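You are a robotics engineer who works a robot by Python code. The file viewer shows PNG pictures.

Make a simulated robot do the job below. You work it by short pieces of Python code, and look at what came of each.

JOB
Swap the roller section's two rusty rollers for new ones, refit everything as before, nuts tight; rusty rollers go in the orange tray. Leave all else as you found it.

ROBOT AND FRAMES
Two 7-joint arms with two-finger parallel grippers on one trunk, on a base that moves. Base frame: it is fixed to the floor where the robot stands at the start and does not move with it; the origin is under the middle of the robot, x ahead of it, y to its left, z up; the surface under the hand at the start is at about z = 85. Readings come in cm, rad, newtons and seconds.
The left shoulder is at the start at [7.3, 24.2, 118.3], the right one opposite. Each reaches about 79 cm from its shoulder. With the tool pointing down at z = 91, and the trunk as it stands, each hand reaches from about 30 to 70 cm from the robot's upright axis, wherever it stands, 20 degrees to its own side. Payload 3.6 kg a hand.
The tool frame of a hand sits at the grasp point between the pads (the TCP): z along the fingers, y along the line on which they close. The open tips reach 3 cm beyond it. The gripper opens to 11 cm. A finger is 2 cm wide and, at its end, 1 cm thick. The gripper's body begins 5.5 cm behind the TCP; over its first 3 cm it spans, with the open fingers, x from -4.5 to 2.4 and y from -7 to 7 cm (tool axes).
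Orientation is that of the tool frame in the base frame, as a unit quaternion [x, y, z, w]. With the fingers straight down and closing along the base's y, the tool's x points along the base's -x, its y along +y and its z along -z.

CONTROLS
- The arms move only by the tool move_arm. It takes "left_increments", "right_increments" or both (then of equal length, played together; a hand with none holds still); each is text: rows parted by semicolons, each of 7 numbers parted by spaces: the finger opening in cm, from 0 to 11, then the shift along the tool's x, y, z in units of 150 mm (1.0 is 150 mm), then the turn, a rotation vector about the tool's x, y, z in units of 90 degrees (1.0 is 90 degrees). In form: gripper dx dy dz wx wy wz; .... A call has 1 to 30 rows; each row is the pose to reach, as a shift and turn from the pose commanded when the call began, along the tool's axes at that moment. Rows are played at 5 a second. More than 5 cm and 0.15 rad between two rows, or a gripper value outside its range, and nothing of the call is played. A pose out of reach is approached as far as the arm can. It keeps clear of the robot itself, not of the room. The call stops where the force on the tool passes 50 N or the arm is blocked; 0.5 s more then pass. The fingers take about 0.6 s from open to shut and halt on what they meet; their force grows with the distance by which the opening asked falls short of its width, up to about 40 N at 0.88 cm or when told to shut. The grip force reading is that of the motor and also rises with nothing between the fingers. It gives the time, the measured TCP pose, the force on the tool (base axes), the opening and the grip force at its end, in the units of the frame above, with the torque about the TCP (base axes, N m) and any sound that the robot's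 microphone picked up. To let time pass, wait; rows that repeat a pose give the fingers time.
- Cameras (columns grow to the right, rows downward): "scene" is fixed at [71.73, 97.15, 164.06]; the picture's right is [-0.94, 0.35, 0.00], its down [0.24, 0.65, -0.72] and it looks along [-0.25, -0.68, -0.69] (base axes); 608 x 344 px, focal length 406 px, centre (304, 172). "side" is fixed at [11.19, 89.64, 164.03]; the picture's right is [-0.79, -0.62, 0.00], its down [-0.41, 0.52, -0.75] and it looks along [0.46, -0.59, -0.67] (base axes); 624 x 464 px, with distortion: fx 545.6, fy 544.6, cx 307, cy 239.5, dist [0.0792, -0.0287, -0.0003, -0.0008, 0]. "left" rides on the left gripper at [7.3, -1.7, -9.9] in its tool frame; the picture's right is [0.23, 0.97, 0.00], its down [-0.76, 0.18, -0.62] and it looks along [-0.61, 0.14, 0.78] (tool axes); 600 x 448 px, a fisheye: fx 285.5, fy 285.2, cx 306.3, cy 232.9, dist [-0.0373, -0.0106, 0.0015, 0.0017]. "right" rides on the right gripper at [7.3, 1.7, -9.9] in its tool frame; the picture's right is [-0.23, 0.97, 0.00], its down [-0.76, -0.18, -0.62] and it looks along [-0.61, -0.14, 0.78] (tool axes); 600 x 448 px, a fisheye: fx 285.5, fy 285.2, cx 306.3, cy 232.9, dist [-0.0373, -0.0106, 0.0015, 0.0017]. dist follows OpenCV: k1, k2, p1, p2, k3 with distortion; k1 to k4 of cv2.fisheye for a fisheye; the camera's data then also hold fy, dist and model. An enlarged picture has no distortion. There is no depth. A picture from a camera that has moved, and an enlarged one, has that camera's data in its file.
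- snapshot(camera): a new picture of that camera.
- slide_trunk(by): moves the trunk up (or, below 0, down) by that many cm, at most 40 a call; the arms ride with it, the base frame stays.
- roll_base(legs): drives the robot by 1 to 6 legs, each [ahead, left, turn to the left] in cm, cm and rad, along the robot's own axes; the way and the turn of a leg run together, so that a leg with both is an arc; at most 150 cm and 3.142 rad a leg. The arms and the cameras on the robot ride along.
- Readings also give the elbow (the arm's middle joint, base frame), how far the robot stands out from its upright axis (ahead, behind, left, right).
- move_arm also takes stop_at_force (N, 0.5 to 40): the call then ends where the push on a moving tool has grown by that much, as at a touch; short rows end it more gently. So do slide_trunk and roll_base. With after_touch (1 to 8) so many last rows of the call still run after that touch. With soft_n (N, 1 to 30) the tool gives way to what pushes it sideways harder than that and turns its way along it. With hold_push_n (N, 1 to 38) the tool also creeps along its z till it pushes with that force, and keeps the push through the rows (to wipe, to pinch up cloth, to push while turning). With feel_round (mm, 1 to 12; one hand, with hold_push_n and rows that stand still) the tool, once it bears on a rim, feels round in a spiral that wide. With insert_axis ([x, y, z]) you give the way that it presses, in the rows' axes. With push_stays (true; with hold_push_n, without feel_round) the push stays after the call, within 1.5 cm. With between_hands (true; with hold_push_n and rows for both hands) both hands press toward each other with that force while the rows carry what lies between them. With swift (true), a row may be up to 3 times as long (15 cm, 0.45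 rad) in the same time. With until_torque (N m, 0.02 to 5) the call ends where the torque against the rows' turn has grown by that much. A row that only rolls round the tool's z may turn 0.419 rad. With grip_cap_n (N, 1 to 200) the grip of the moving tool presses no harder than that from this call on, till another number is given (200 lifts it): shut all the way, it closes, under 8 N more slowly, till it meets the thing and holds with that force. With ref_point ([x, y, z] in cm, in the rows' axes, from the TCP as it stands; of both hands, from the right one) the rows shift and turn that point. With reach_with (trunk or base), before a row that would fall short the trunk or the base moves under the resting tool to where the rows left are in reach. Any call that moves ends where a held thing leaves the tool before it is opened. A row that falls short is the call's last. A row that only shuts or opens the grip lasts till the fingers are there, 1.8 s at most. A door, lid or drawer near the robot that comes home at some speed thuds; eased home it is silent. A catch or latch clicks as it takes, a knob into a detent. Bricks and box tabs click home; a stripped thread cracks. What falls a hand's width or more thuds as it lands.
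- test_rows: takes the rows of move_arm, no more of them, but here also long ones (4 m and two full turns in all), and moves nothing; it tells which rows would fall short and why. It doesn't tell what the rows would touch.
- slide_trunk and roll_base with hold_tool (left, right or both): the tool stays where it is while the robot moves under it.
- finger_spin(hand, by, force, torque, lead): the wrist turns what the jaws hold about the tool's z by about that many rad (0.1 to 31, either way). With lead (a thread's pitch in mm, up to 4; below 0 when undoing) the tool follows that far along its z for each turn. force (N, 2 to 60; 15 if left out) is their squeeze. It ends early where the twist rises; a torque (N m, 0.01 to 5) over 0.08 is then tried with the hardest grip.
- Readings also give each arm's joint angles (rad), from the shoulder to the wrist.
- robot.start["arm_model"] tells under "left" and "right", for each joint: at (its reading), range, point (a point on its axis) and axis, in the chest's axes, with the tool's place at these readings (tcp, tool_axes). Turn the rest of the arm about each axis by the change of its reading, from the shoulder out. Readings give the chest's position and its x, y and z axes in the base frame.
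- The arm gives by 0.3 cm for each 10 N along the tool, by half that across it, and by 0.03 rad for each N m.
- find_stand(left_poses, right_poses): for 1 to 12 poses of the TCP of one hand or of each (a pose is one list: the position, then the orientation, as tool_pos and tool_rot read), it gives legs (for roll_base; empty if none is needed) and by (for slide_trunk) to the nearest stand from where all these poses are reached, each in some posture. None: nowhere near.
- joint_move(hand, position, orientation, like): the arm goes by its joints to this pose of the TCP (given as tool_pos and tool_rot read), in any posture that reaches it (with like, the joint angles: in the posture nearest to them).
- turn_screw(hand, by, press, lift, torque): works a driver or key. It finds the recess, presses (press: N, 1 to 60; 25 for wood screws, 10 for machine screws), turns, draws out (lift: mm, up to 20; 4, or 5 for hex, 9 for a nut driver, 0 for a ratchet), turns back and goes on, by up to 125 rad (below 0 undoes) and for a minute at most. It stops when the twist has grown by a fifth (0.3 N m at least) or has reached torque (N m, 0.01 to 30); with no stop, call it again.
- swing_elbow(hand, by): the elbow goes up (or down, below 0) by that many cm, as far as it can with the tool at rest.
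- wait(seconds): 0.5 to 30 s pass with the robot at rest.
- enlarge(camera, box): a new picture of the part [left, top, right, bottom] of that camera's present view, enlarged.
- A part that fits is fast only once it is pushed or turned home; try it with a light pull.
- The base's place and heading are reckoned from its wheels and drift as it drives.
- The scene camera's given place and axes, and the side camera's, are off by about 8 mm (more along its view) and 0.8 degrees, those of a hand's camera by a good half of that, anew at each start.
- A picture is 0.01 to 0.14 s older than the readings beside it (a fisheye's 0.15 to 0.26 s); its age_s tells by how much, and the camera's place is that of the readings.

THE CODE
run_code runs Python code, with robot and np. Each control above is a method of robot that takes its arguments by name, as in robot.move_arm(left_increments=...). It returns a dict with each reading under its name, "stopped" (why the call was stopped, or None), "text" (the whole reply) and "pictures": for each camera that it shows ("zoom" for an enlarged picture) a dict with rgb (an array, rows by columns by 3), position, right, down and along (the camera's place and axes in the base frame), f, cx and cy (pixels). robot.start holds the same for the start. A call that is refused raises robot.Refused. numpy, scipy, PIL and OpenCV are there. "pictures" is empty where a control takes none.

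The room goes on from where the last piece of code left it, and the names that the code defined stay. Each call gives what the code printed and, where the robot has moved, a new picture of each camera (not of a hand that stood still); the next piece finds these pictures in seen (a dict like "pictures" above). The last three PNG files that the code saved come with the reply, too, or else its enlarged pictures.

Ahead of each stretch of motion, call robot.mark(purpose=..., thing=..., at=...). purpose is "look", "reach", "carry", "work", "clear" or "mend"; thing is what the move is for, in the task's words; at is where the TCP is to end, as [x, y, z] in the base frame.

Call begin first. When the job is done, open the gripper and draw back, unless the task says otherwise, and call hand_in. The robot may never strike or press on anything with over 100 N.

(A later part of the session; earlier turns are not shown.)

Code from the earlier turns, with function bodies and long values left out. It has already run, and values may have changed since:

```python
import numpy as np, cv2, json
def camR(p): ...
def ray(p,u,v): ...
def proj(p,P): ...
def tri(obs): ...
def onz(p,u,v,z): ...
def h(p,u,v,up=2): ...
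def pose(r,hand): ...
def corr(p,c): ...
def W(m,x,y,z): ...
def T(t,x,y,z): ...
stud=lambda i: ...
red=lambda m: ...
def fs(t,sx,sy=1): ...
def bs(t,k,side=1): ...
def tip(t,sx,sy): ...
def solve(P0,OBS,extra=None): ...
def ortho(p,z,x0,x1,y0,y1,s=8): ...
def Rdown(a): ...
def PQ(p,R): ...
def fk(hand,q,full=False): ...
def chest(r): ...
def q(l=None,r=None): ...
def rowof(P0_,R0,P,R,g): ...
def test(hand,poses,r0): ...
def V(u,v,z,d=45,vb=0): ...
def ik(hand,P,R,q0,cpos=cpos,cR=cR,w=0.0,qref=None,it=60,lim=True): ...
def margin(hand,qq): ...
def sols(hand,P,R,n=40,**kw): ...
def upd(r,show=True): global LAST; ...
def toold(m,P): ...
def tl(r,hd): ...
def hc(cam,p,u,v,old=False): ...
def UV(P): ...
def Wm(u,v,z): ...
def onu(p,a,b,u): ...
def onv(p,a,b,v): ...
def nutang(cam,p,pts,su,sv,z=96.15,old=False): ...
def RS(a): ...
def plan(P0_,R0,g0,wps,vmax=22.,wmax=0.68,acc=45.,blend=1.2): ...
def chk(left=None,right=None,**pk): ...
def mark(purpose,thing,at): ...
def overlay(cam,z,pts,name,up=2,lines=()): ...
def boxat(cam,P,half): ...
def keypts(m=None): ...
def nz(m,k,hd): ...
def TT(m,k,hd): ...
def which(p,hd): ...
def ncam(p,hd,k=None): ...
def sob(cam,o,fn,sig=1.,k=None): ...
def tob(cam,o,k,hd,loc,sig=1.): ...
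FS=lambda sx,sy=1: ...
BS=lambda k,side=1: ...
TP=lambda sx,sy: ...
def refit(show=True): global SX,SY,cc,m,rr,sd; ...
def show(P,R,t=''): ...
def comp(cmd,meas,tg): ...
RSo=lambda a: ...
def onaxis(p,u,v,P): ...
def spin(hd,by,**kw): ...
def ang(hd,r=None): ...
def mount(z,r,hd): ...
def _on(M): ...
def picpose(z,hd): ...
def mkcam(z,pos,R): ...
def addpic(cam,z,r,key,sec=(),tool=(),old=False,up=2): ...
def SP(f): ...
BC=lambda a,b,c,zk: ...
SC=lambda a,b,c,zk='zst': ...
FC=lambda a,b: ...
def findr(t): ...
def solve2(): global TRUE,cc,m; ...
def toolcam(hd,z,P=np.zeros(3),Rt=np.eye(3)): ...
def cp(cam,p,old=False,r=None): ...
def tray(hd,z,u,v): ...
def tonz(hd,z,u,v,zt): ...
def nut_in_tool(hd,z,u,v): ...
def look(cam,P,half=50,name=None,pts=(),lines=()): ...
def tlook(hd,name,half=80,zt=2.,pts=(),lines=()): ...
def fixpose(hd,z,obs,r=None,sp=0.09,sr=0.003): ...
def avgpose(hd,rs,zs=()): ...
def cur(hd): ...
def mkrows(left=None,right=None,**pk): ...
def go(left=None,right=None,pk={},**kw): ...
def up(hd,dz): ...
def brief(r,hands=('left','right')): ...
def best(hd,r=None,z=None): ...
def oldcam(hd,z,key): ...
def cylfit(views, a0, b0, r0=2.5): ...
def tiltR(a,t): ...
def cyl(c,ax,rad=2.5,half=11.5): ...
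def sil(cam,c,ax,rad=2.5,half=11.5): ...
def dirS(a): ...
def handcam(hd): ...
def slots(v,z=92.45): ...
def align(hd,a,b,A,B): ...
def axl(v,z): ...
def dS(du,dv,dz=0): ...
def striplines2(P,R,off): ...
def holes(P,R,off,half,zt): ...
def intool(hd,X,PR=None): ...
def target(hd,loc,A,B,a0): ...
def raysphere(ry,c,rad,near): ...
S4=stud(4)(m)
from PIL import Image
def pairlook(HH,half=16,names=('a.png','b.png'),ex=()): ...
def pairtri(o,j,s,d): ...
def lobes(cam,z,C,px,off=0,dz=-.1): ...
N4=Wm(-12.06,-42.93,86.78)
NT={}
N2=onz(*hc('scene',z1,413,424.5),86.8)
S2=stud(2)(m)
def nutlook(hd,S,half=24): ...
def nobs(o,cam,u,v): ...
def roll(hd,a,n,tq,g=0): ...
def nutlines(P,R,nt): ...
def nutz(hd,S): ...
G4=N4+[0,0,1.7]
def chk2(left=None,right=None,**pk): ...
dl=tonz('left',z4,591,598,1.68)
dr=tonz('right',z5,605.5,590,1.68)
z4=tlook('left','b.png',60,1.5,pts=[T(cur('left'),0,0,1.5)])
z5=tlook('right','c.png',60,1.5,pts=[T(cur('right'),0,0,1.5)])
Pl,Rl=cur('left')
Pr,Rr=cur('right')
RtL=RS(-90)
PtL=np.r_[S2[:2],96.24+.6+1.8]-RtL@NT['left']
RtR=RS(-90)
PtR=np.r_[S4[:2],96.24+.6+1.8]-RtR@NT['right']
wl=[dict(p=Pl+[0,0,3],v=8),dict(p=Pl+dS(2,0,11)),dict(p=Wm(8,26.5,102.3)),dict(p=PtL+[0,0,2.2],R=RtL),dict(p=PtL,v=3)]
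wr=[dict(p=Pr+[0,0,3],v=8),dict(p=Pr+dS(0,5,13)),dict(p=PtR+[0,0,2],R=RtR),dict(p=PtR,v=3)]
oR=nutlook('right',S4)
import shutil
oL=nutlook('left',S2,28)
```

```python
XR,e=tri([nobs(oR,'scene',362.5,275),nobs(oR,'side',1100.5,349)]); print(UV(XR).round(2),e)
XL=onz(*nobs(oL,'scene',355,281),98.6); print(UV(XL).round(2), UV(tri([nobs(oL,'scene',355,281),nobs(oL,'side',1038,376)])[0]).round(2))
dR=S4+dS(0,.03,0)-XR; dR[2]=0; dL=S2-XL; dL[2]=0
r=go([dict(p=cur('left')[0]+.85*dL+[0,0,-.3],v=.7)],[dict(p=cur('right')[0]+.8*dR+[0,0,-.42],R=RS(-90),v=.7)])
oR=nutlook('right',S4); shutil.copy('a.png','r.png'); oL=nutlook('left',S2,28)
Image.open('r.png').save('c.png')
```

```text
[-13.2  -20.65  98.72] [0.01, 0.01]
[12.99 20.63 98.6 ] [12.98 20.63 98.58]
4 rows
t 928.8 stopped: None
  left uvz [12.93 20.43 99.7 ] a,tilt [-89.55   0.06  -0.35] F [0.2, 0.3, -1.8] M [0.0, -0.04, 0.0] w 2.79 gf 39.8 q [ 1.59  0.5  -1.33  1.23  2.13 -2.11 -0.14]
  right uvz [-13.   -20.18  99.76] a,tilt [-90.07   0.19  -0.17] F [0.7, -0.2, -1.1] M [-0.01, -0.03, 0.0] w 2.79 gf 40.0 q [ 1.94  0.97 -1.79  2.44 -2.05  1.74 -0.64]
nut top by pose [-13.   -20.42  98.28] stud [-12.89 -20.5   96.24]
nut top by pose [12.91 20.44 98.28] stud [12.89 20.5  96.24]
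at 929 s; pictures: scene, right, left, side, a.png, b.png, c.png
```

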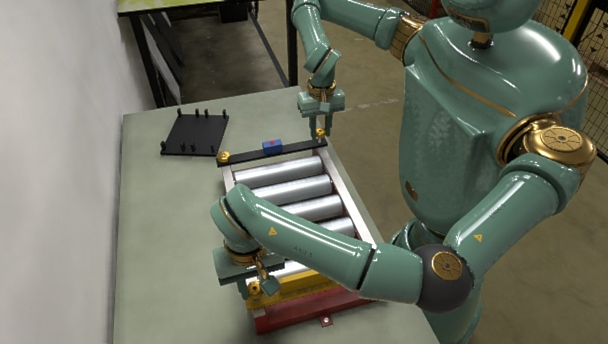

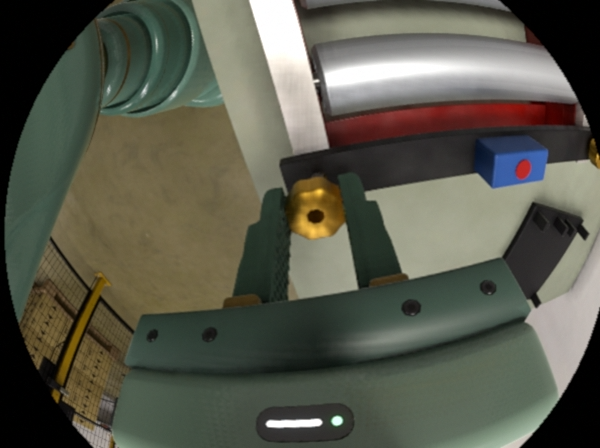

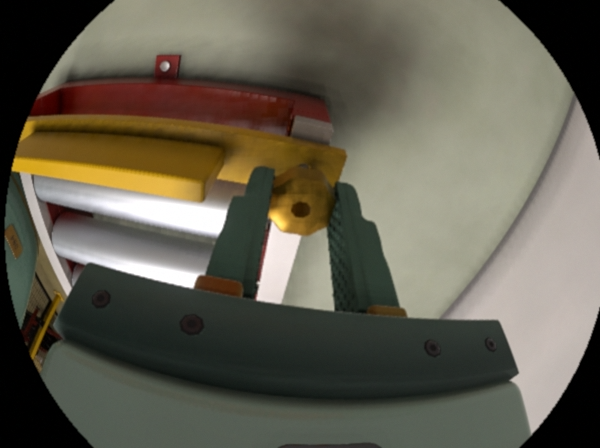

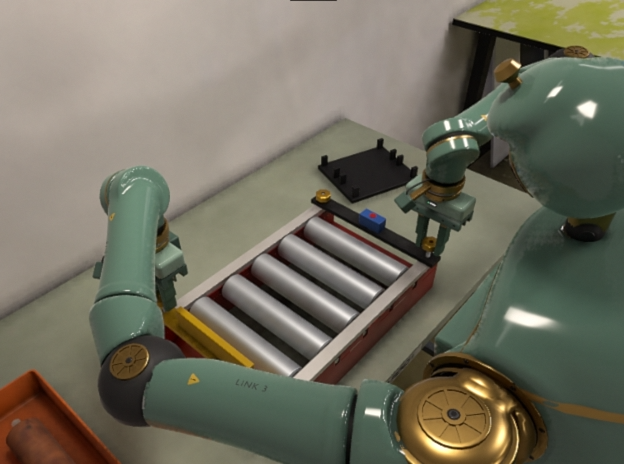

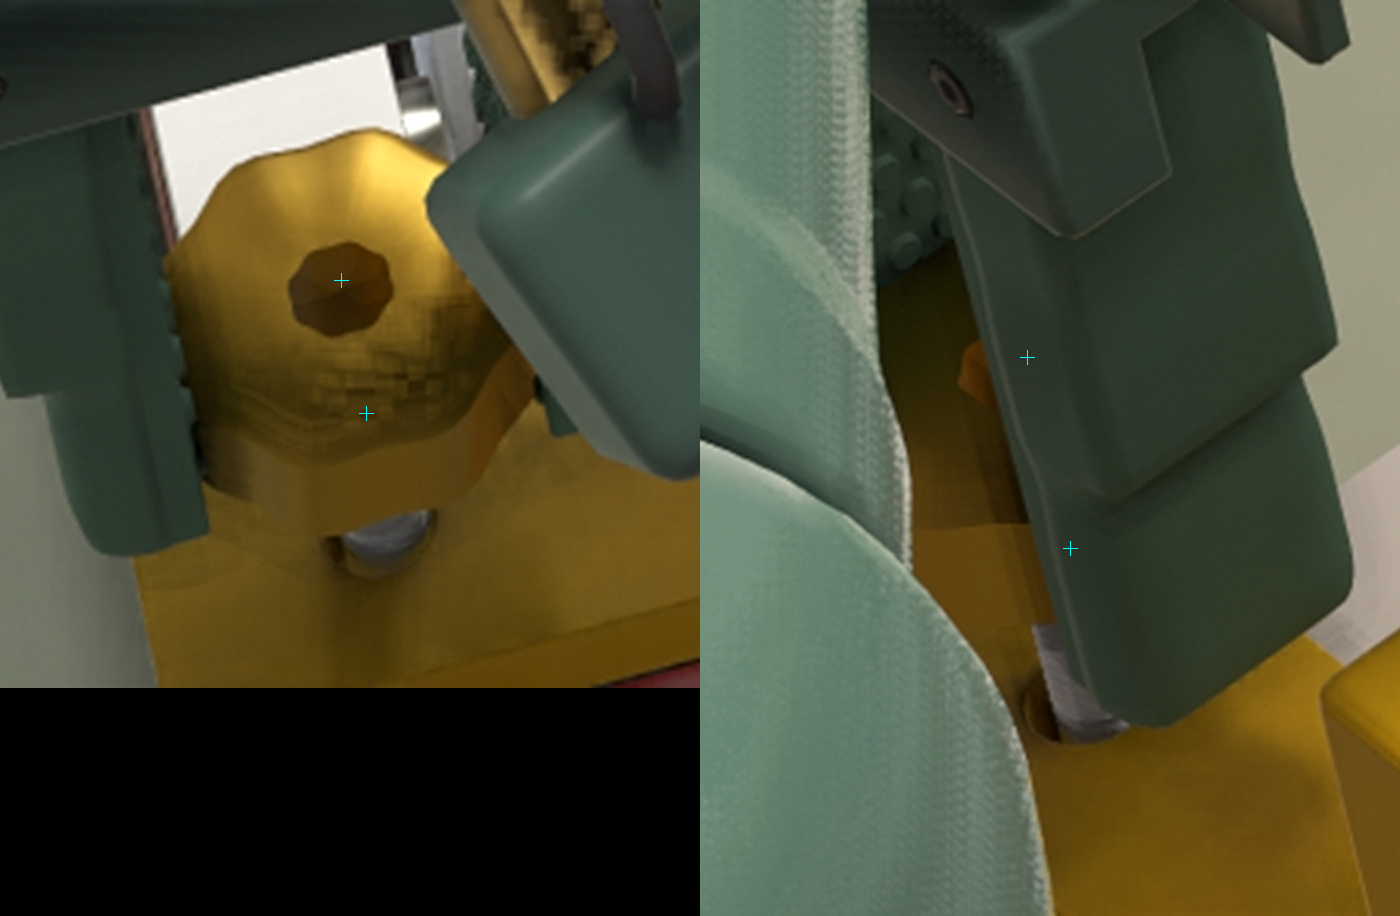

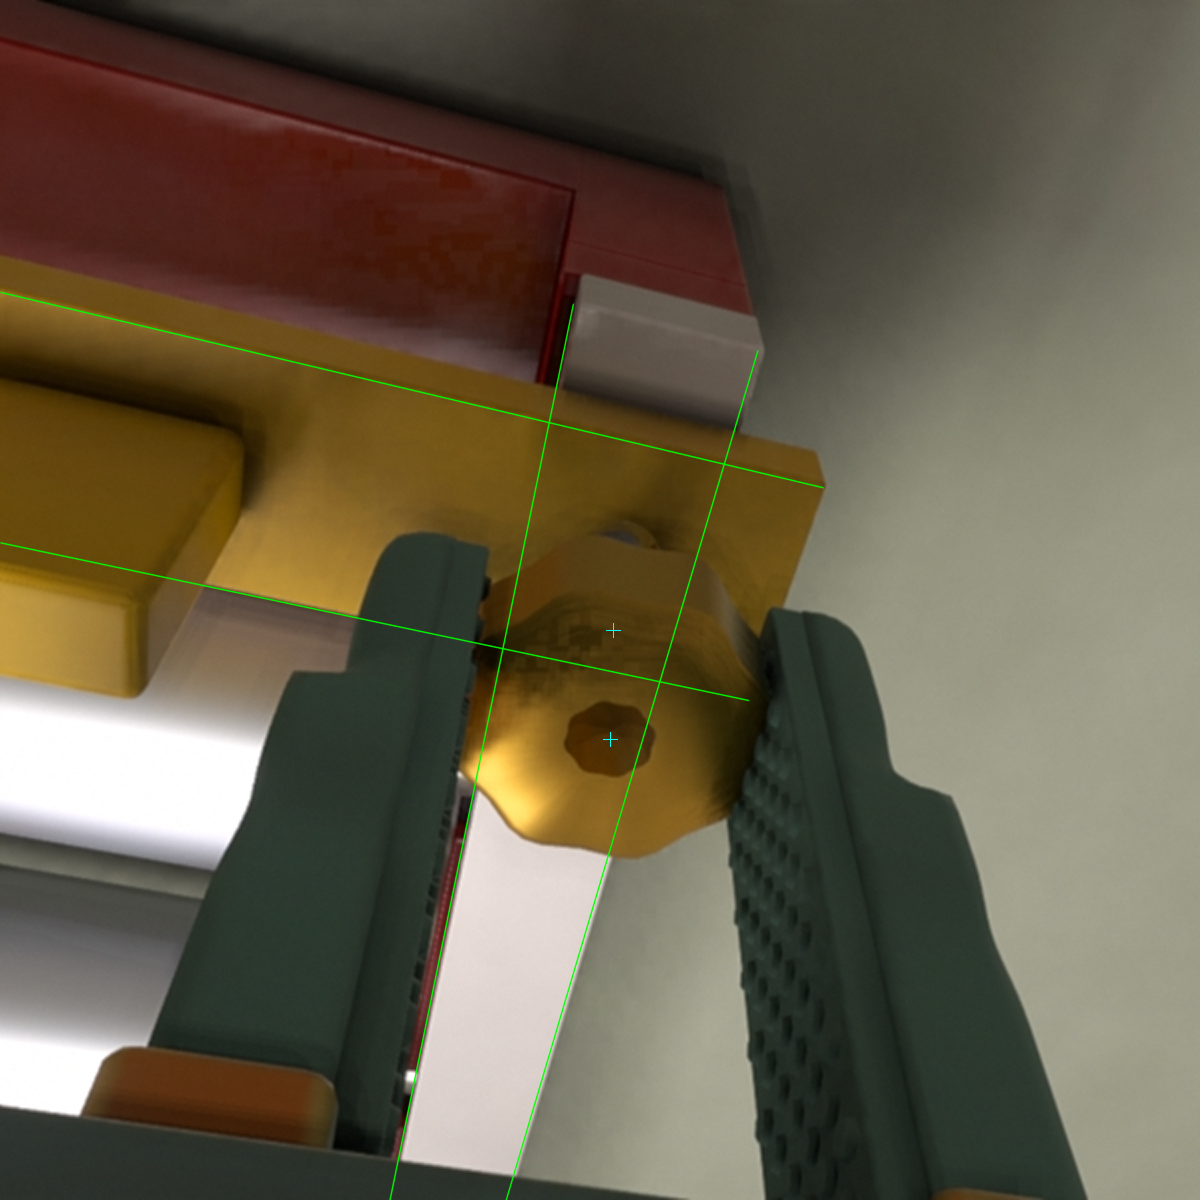

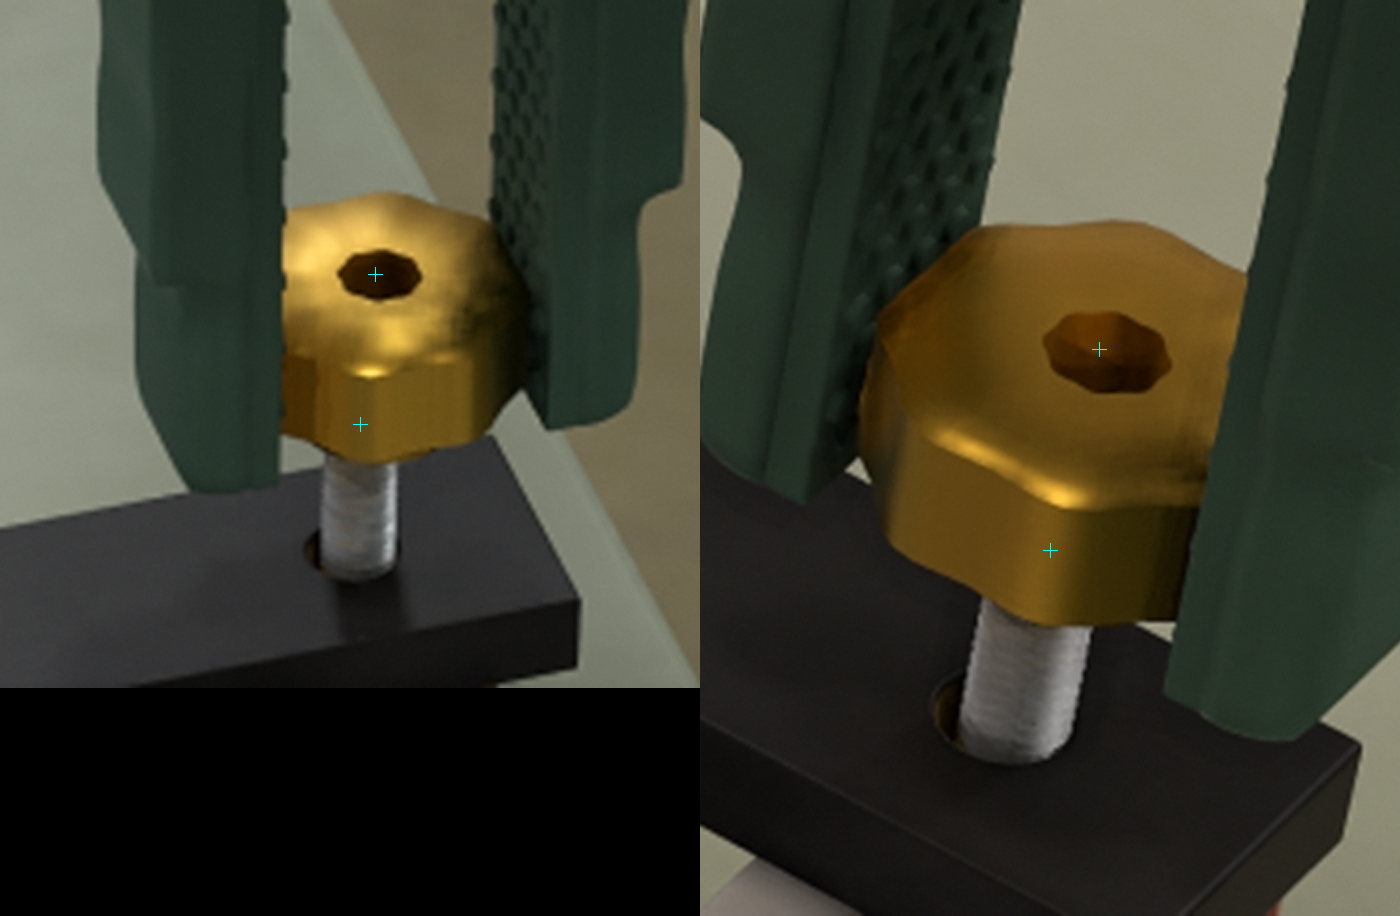

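```python
XR,e=tri([nobs(oR,'scene',380,275),nobs(oR,'side',1107.5,352.5)]); print(UV(XR).round(2),e)
XL=onz(*nobs(oL,'scene',341.5,289),98.27); print(UV(XL).round(2))
dR=S4+dS(0,.03,0)-XR; dR[2]=0; dL=S2-XL; dL[2]=0
mark('carry','nut for the far left stud',cur('left')[0]+[0,0,-1.35])
r=go([dict(p=cur('left')[0]+.6*dL+[0,0,96.93-98.27-.25],v=1.2)],[dict(p=cur('right')[0]+.85*dR+[0,0,-.08],v=.4)],stop_at_force=6)
oR=nutlook('right',S4); shutil.copy('a.png','r.png'); oL=nutlook('left',S2,28)
Image.open('r.png').save('c.png')
```

```text
[-13.05 -20.43  98.26] [0.01, 0.01]
[12.92 20.52 98.27]
7 rows
t 931.1 stopped: stopped in row 7 (left hand): the force on the tool changed by as much as was asked; the commanded pose now lies on the row's line, as far along as the tool got
  left uvz [12.92 20.5  98.45] a,tilt [-89.6    0.01  -0.2 ] F [1.3, -1.4, -1.3] M [0.03, -0.05, -0.01] w 2.79 gf 40.2 q [ 1.57  0.5  -1.33  1.24  2.1  -2.08 -0.16]
  right uvz [-12.8  -20.23  99.71] a,tilt [-90.06   0.19  -0.14] F [-0.2, 0.0, -0.5] M [0.01, 0.0, 0.01] w 2.79 gf 40.3 q [ 1.94  0.97 -1.8   2.44 -2.05  1.74 -0.65]
  > stopped in row 7 (left hand): the force on the tool changed by as much as was asked; the commanded pose now lies on the row's line, as far along as the tool got
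nut top by pose [-12.8  -20.47  98.24] stud [-12.89 -20.5   96.24]
nut top by pose [12.9  20.51 97.03] stud [12.89 20.5  96.24]
at 931 s; pictures: scene, left, side, a.png, b.png, c.png
```

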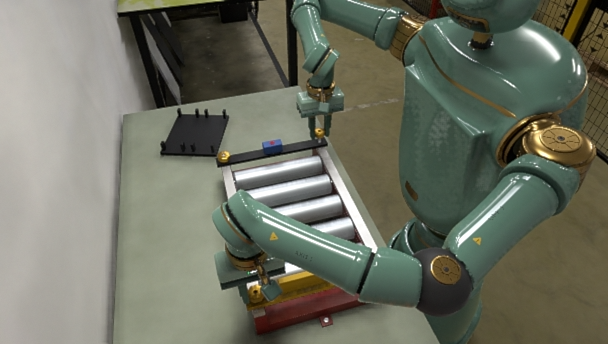

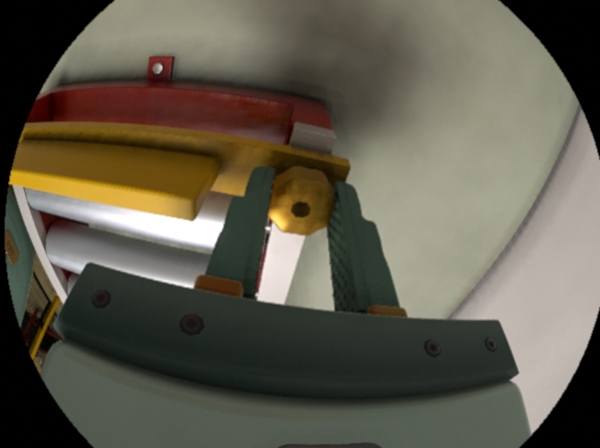

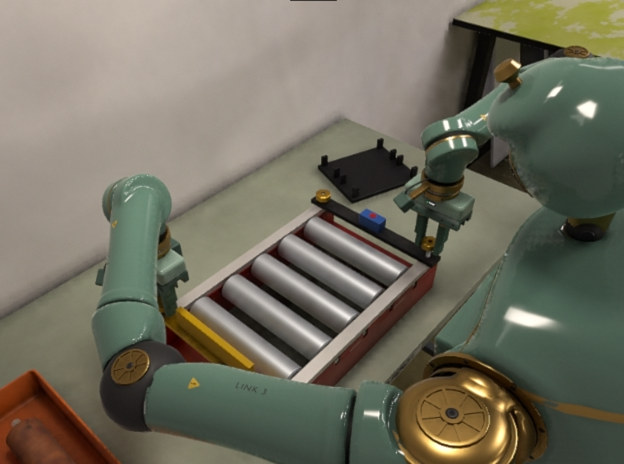

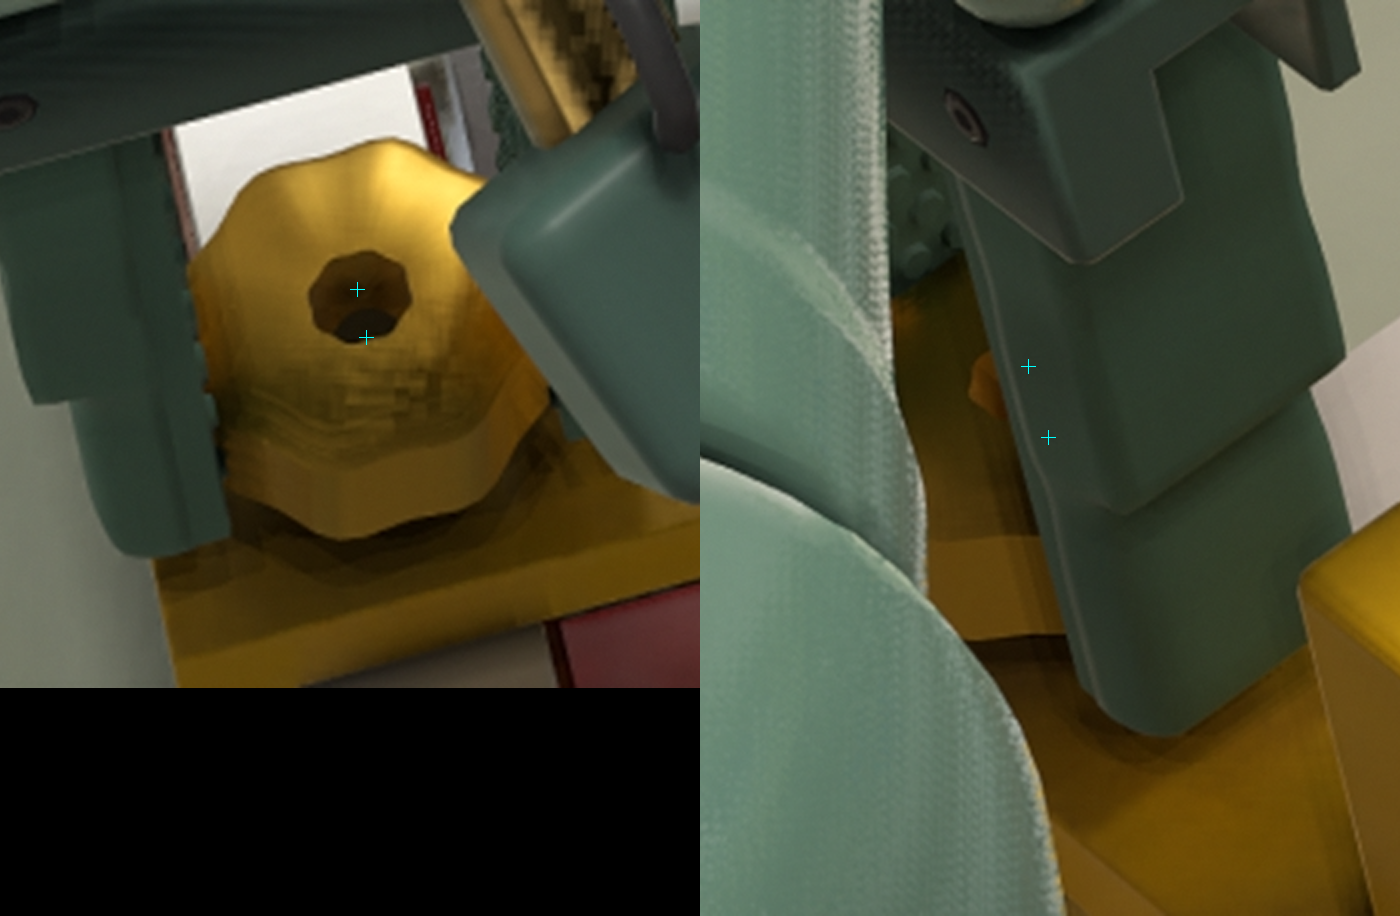

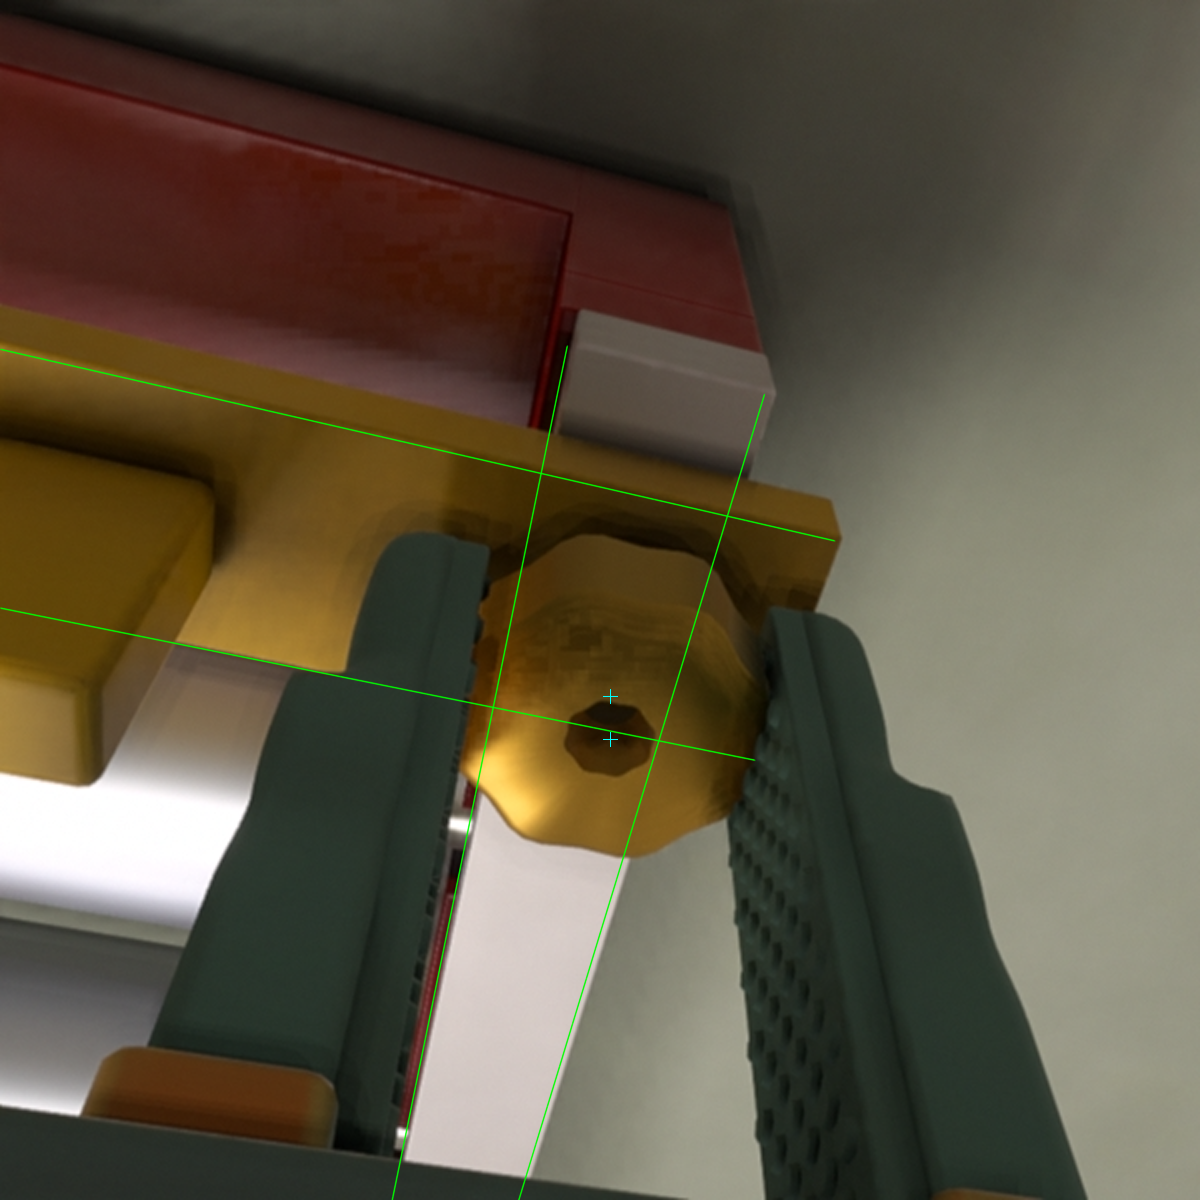

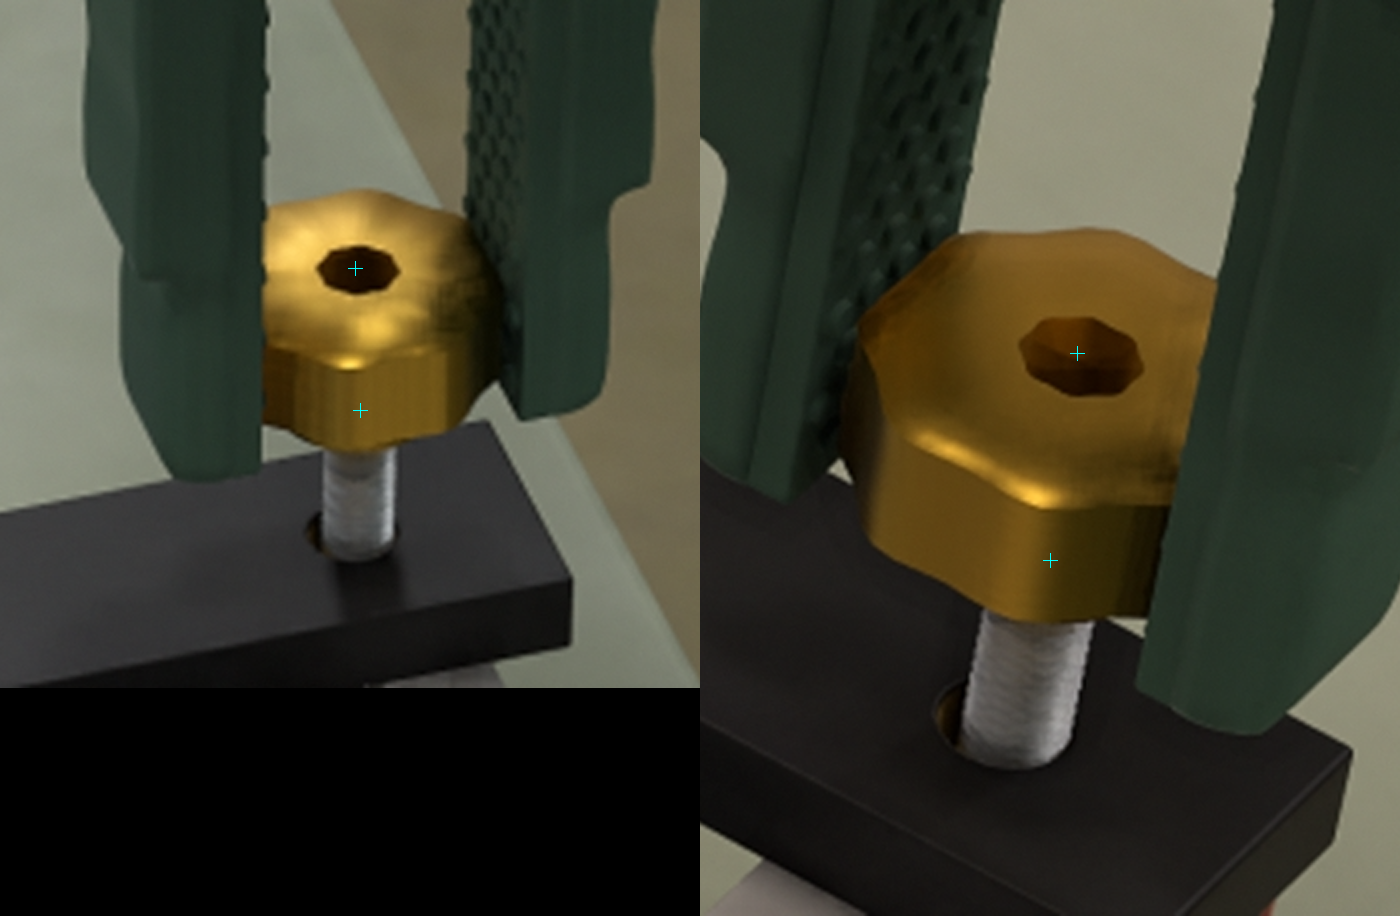

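```python
XR,e=tri([nobs(oR,'scene',358.5,270),nobs(oR,'side',1082,356.5)]); print(UV(XR).round(2),e)
dR=S4+dS(0,.02,0)-XR; dR[2]=0
mark('carry','nut for the near right stud',cur('right')[0]+[0,0,-1.3])
r=go(None,[dict(p=cur('right')[0]+.6*dR+[0,0,-.06],v=.4),dict(p=cur('right')[0]+.6*dR+[0,0,96.93-XR[2]-.25],v=1.2)],pk=dict(blend=0),stop_at_force=7)
oR=nutlook('right',S4)
```

```text
[-12.84 -20.48  98.21] [0.01, 0.01]
8 rows
t 933.5 stopped: stopped in row 8 (right hand): the force on the tool changed by as much as was asked; the commanded pose now lies on the row's line, as far along as the tool got
  right uvz [-12.86 -20.25  98.4 ] a,tilt [-90.03   0.2   -0.15] F [1.2, -1.0, -1.1] M [0.0, -0.02, 0.0] w 2.79 gf 40.2 q [ 1.91  0.97 -1.81  2.44 -2.09  1.72 -0.63]
  > stopped in row 8 (right hand): the force on the tool changed by as much as was asked; the commanded pose now lies on the row's line, as far along as the tool got
nut top by pose [-12.86 -20.49  96.93] stud [-12.89 -20.5   96.24]
at 934 s; pictures: scene, right, side, a.png, b.png
```

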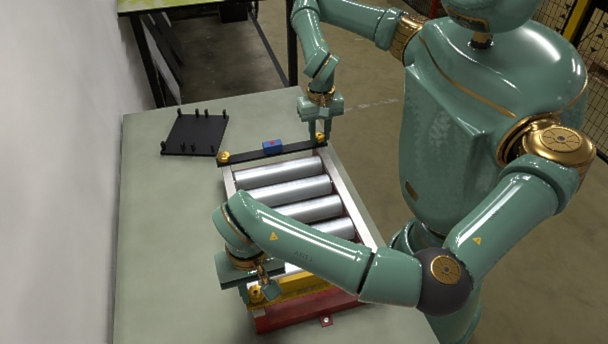

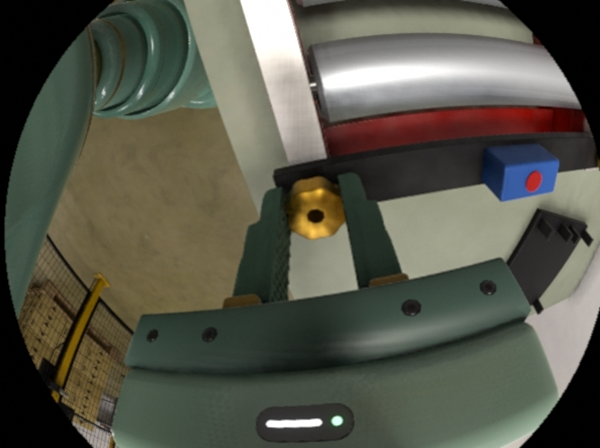

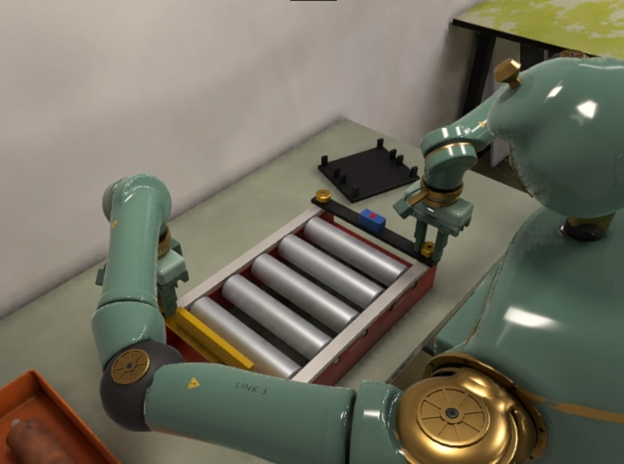

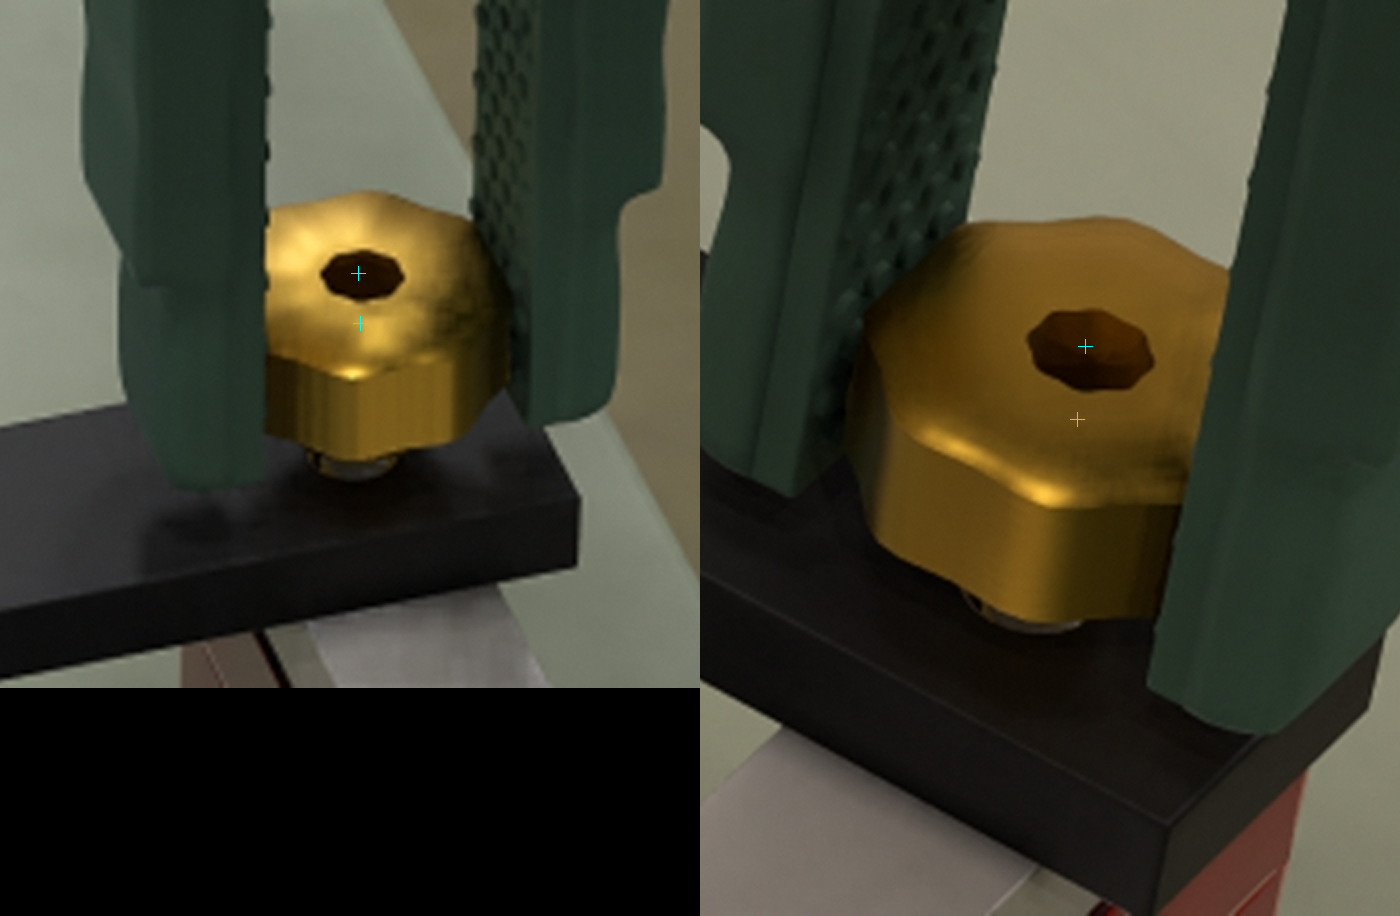

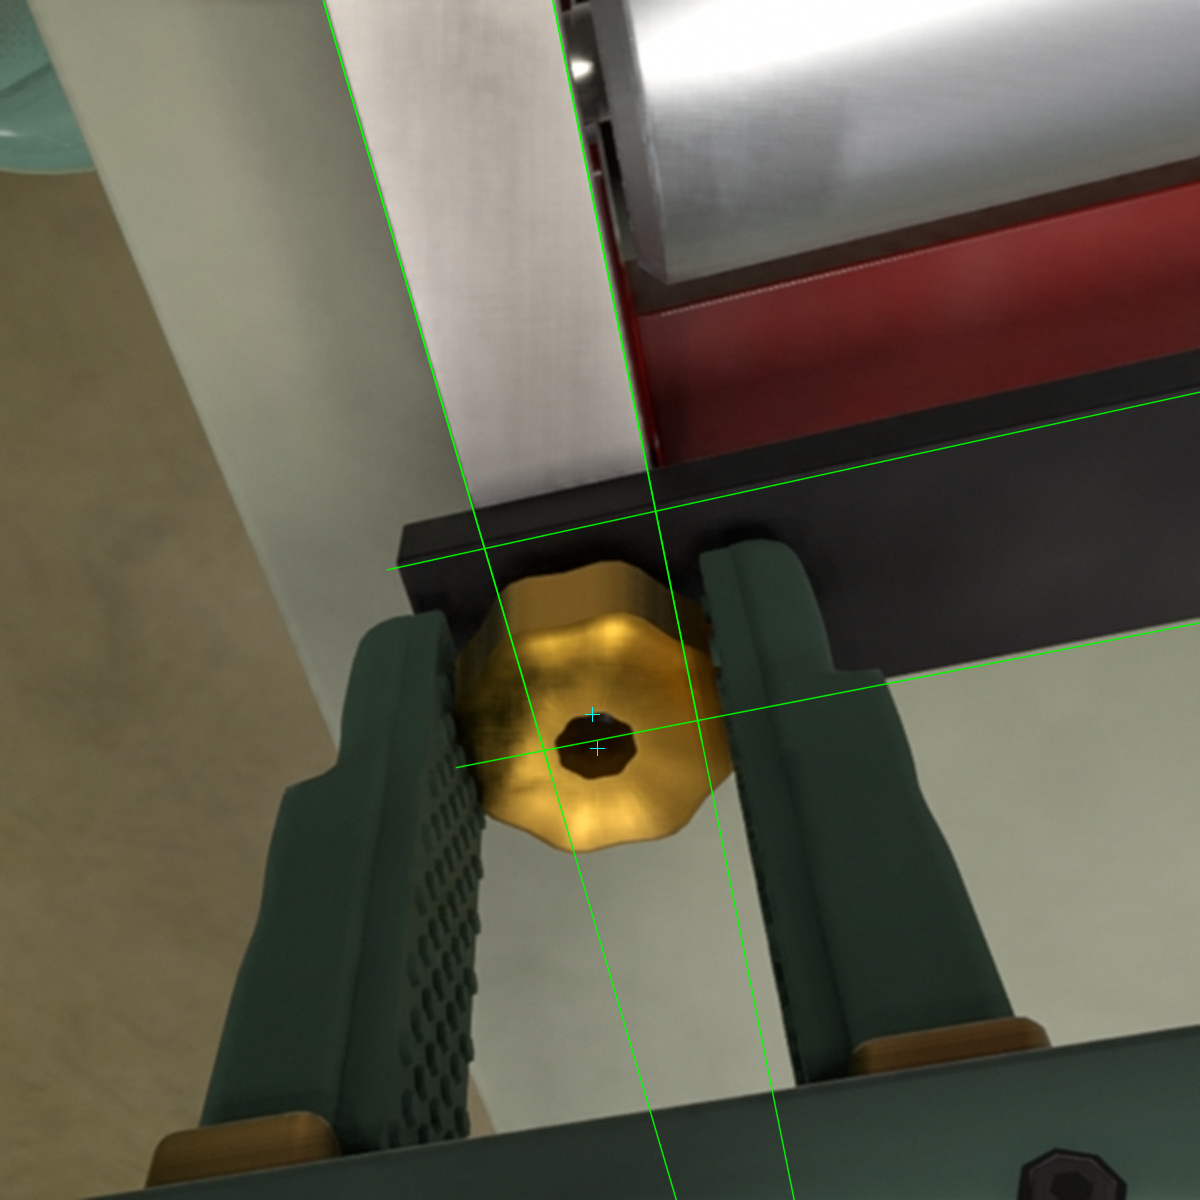

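```python
mark('work','nut on the near right stud',np.r_[S4[:2],97.95])
r=go(None,[dict(g=3.3,hold=1),dict(p=T(cur('right'),-.19,0,0)+dS(-.02,0,0),v=.5)])
r=spin('right',31,force=15,lead=1.25,torque=0.7); print(r['text'][-120:])
o=nutz('right',S4)
```

```text
3 rows
t 934.4 stopped: None
  right uvz [-12.91 -20.54  98.36] a,tilt [-90.08   0.17  -0.16] F [-0.3, 0.2, 0.4] M [0.0, 0.0, 0.0] w 3.28 gf 0.1 q [ 1.91  0.98 -1.82  2.44 -2.09  1.72 -0.64]
t 997.1 stopped: None
  right uvz [-12.93 -20.43  98.09] a,tilt [49.56 -0.41 -0.53] F [-0.07, -0.11, -0.2] M [0.0, 0.01, -0.02] w 4.43 gf 0.1 q [ 1.17  0.91 -1.02  2.45 -2.64  2.41  2.79]
  > fingers rolled: 19.548
  > strokes: 7
wall 87
xes: [[0.9877, -0.0485, -0.1485], [0.0491, 0.9988, 0.0001], [0.1483, -0.0074, 0.9889]]
fingers rolled: 19.548
strokes: 7
at 997 s; pictures: scene, right, side, c.png, a.png
```

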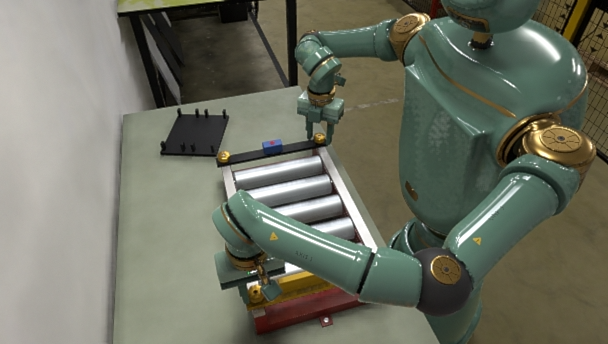

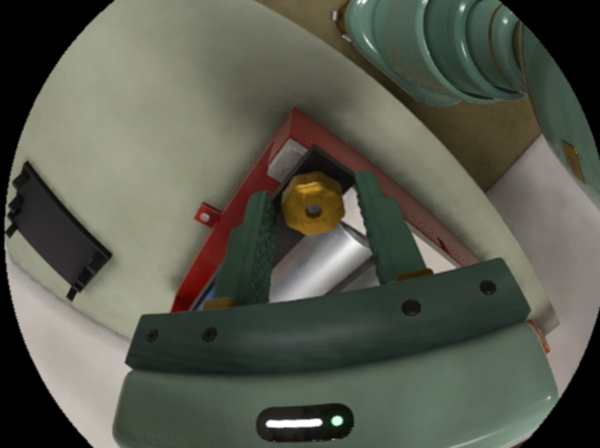

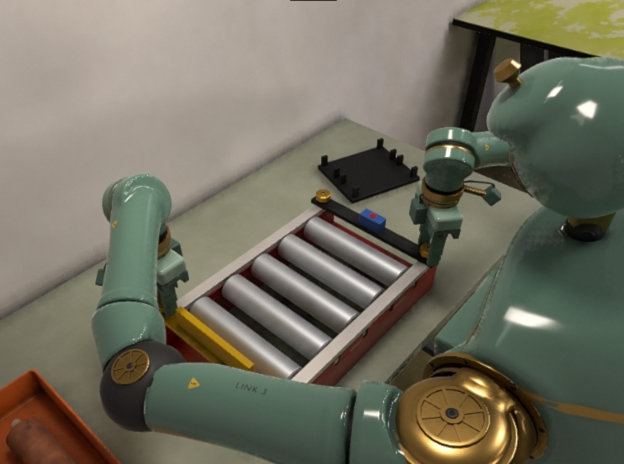

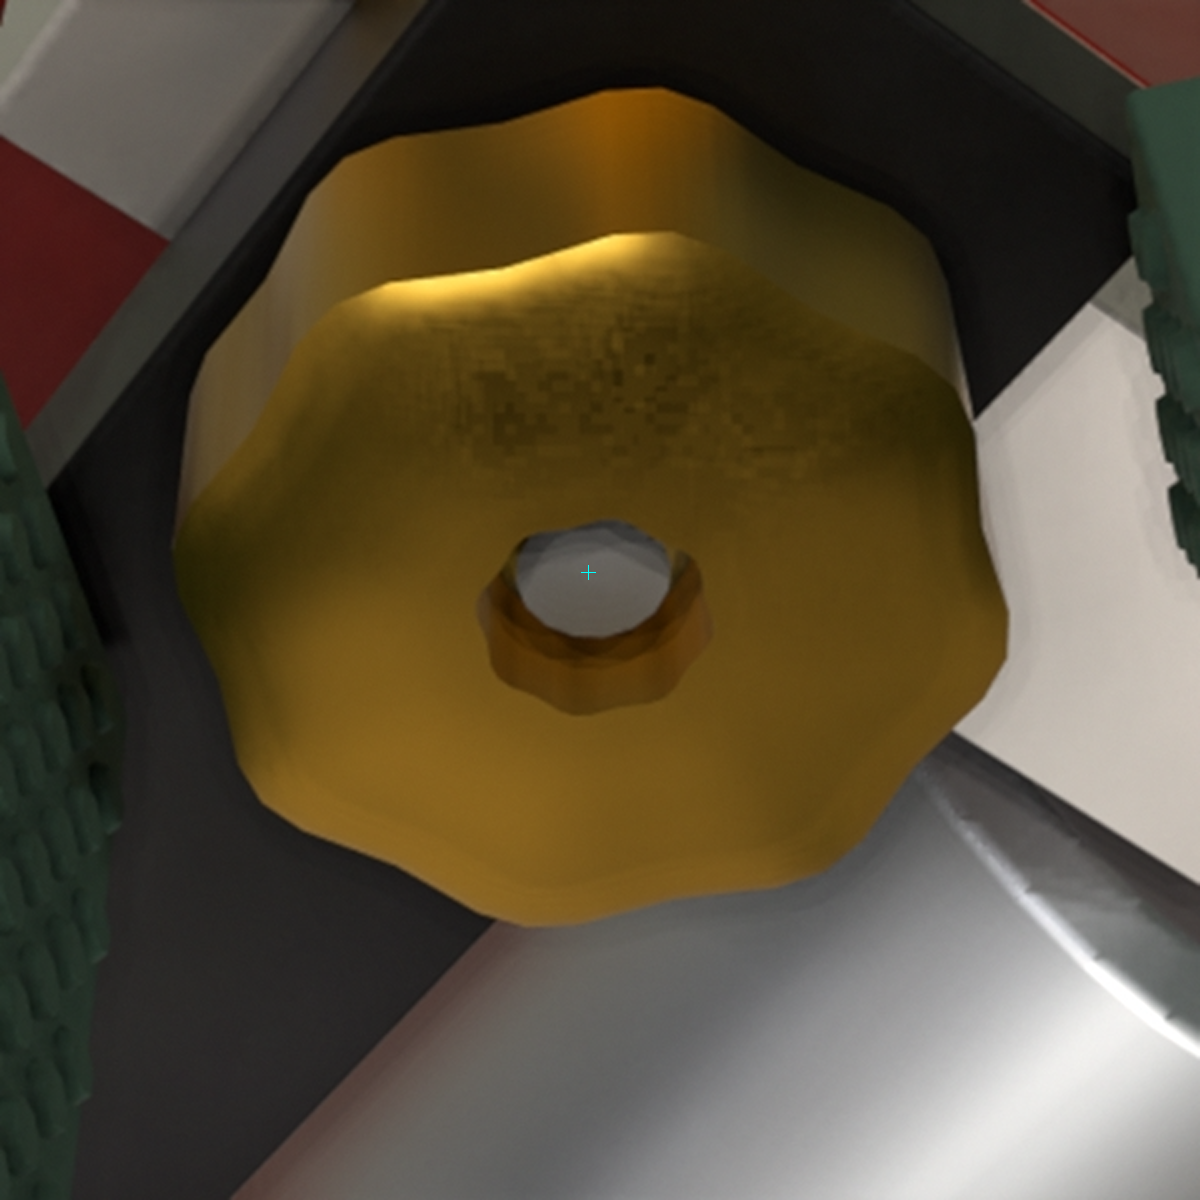

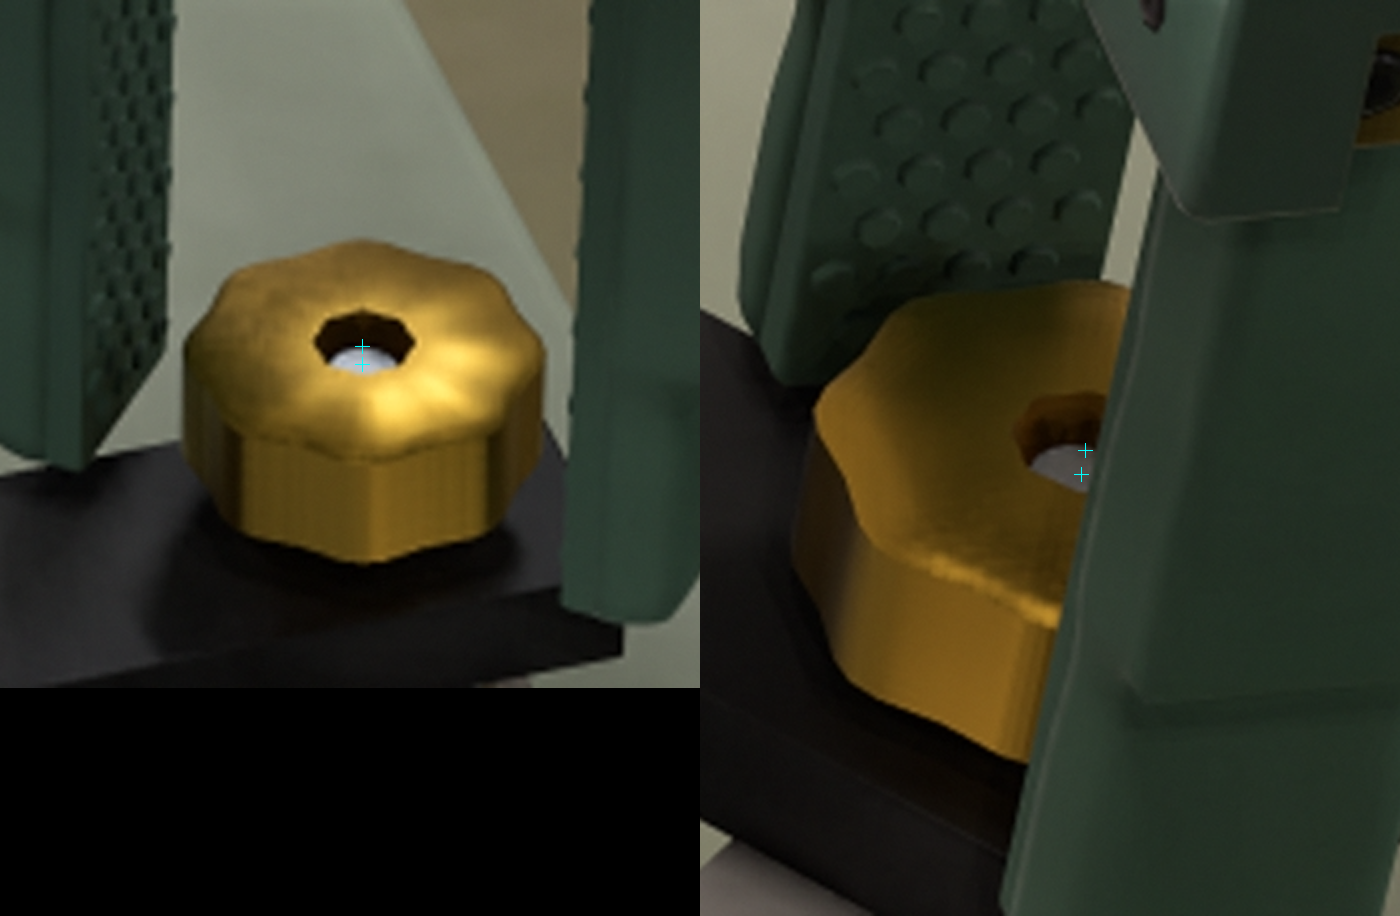

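```python
r=spin('right',7.5,force=40,lead=1.25,torque=0.65); print(r['text'][-300:])
o=nutz('right',S4)
```

```text
t 1029.1 stopped: the twist at the wrist rose to the torque asked for
  right uvz [-12.86 -20.46  98.01] a,tilt [96.25  0.71 -0.04] F [0.2, 0.2, -0.17] M [0.0, 0.03, 0.0] w 4.3 gf 0.0 q [ 1.3   0.94 -1.17  2.44 -2.51  2.27  2.09]
  > fingers rolled: 5.655
  > strokes: 4
  > stopped: the twist at the wrist rose to the torque asked for
wall 77
x, y, heading: [7.21, 40.65, -0.047]
stands out: [65.1, 28.5, 44.1, 54.8]
chest position: [12.61, 40.33, 118.66]
chest axes: [[0.9877, -0.0485, -0.1485], [0.0491, 0.9988, 0.0001], [0.1483, -0.0074, 0.9889]]
fingers rolled: 5.655
strokes: 4
stopped: the twist at the wrist rose to the torque asked for
at 1029 s; pictures: scene, right, side, c.png, a.png
```

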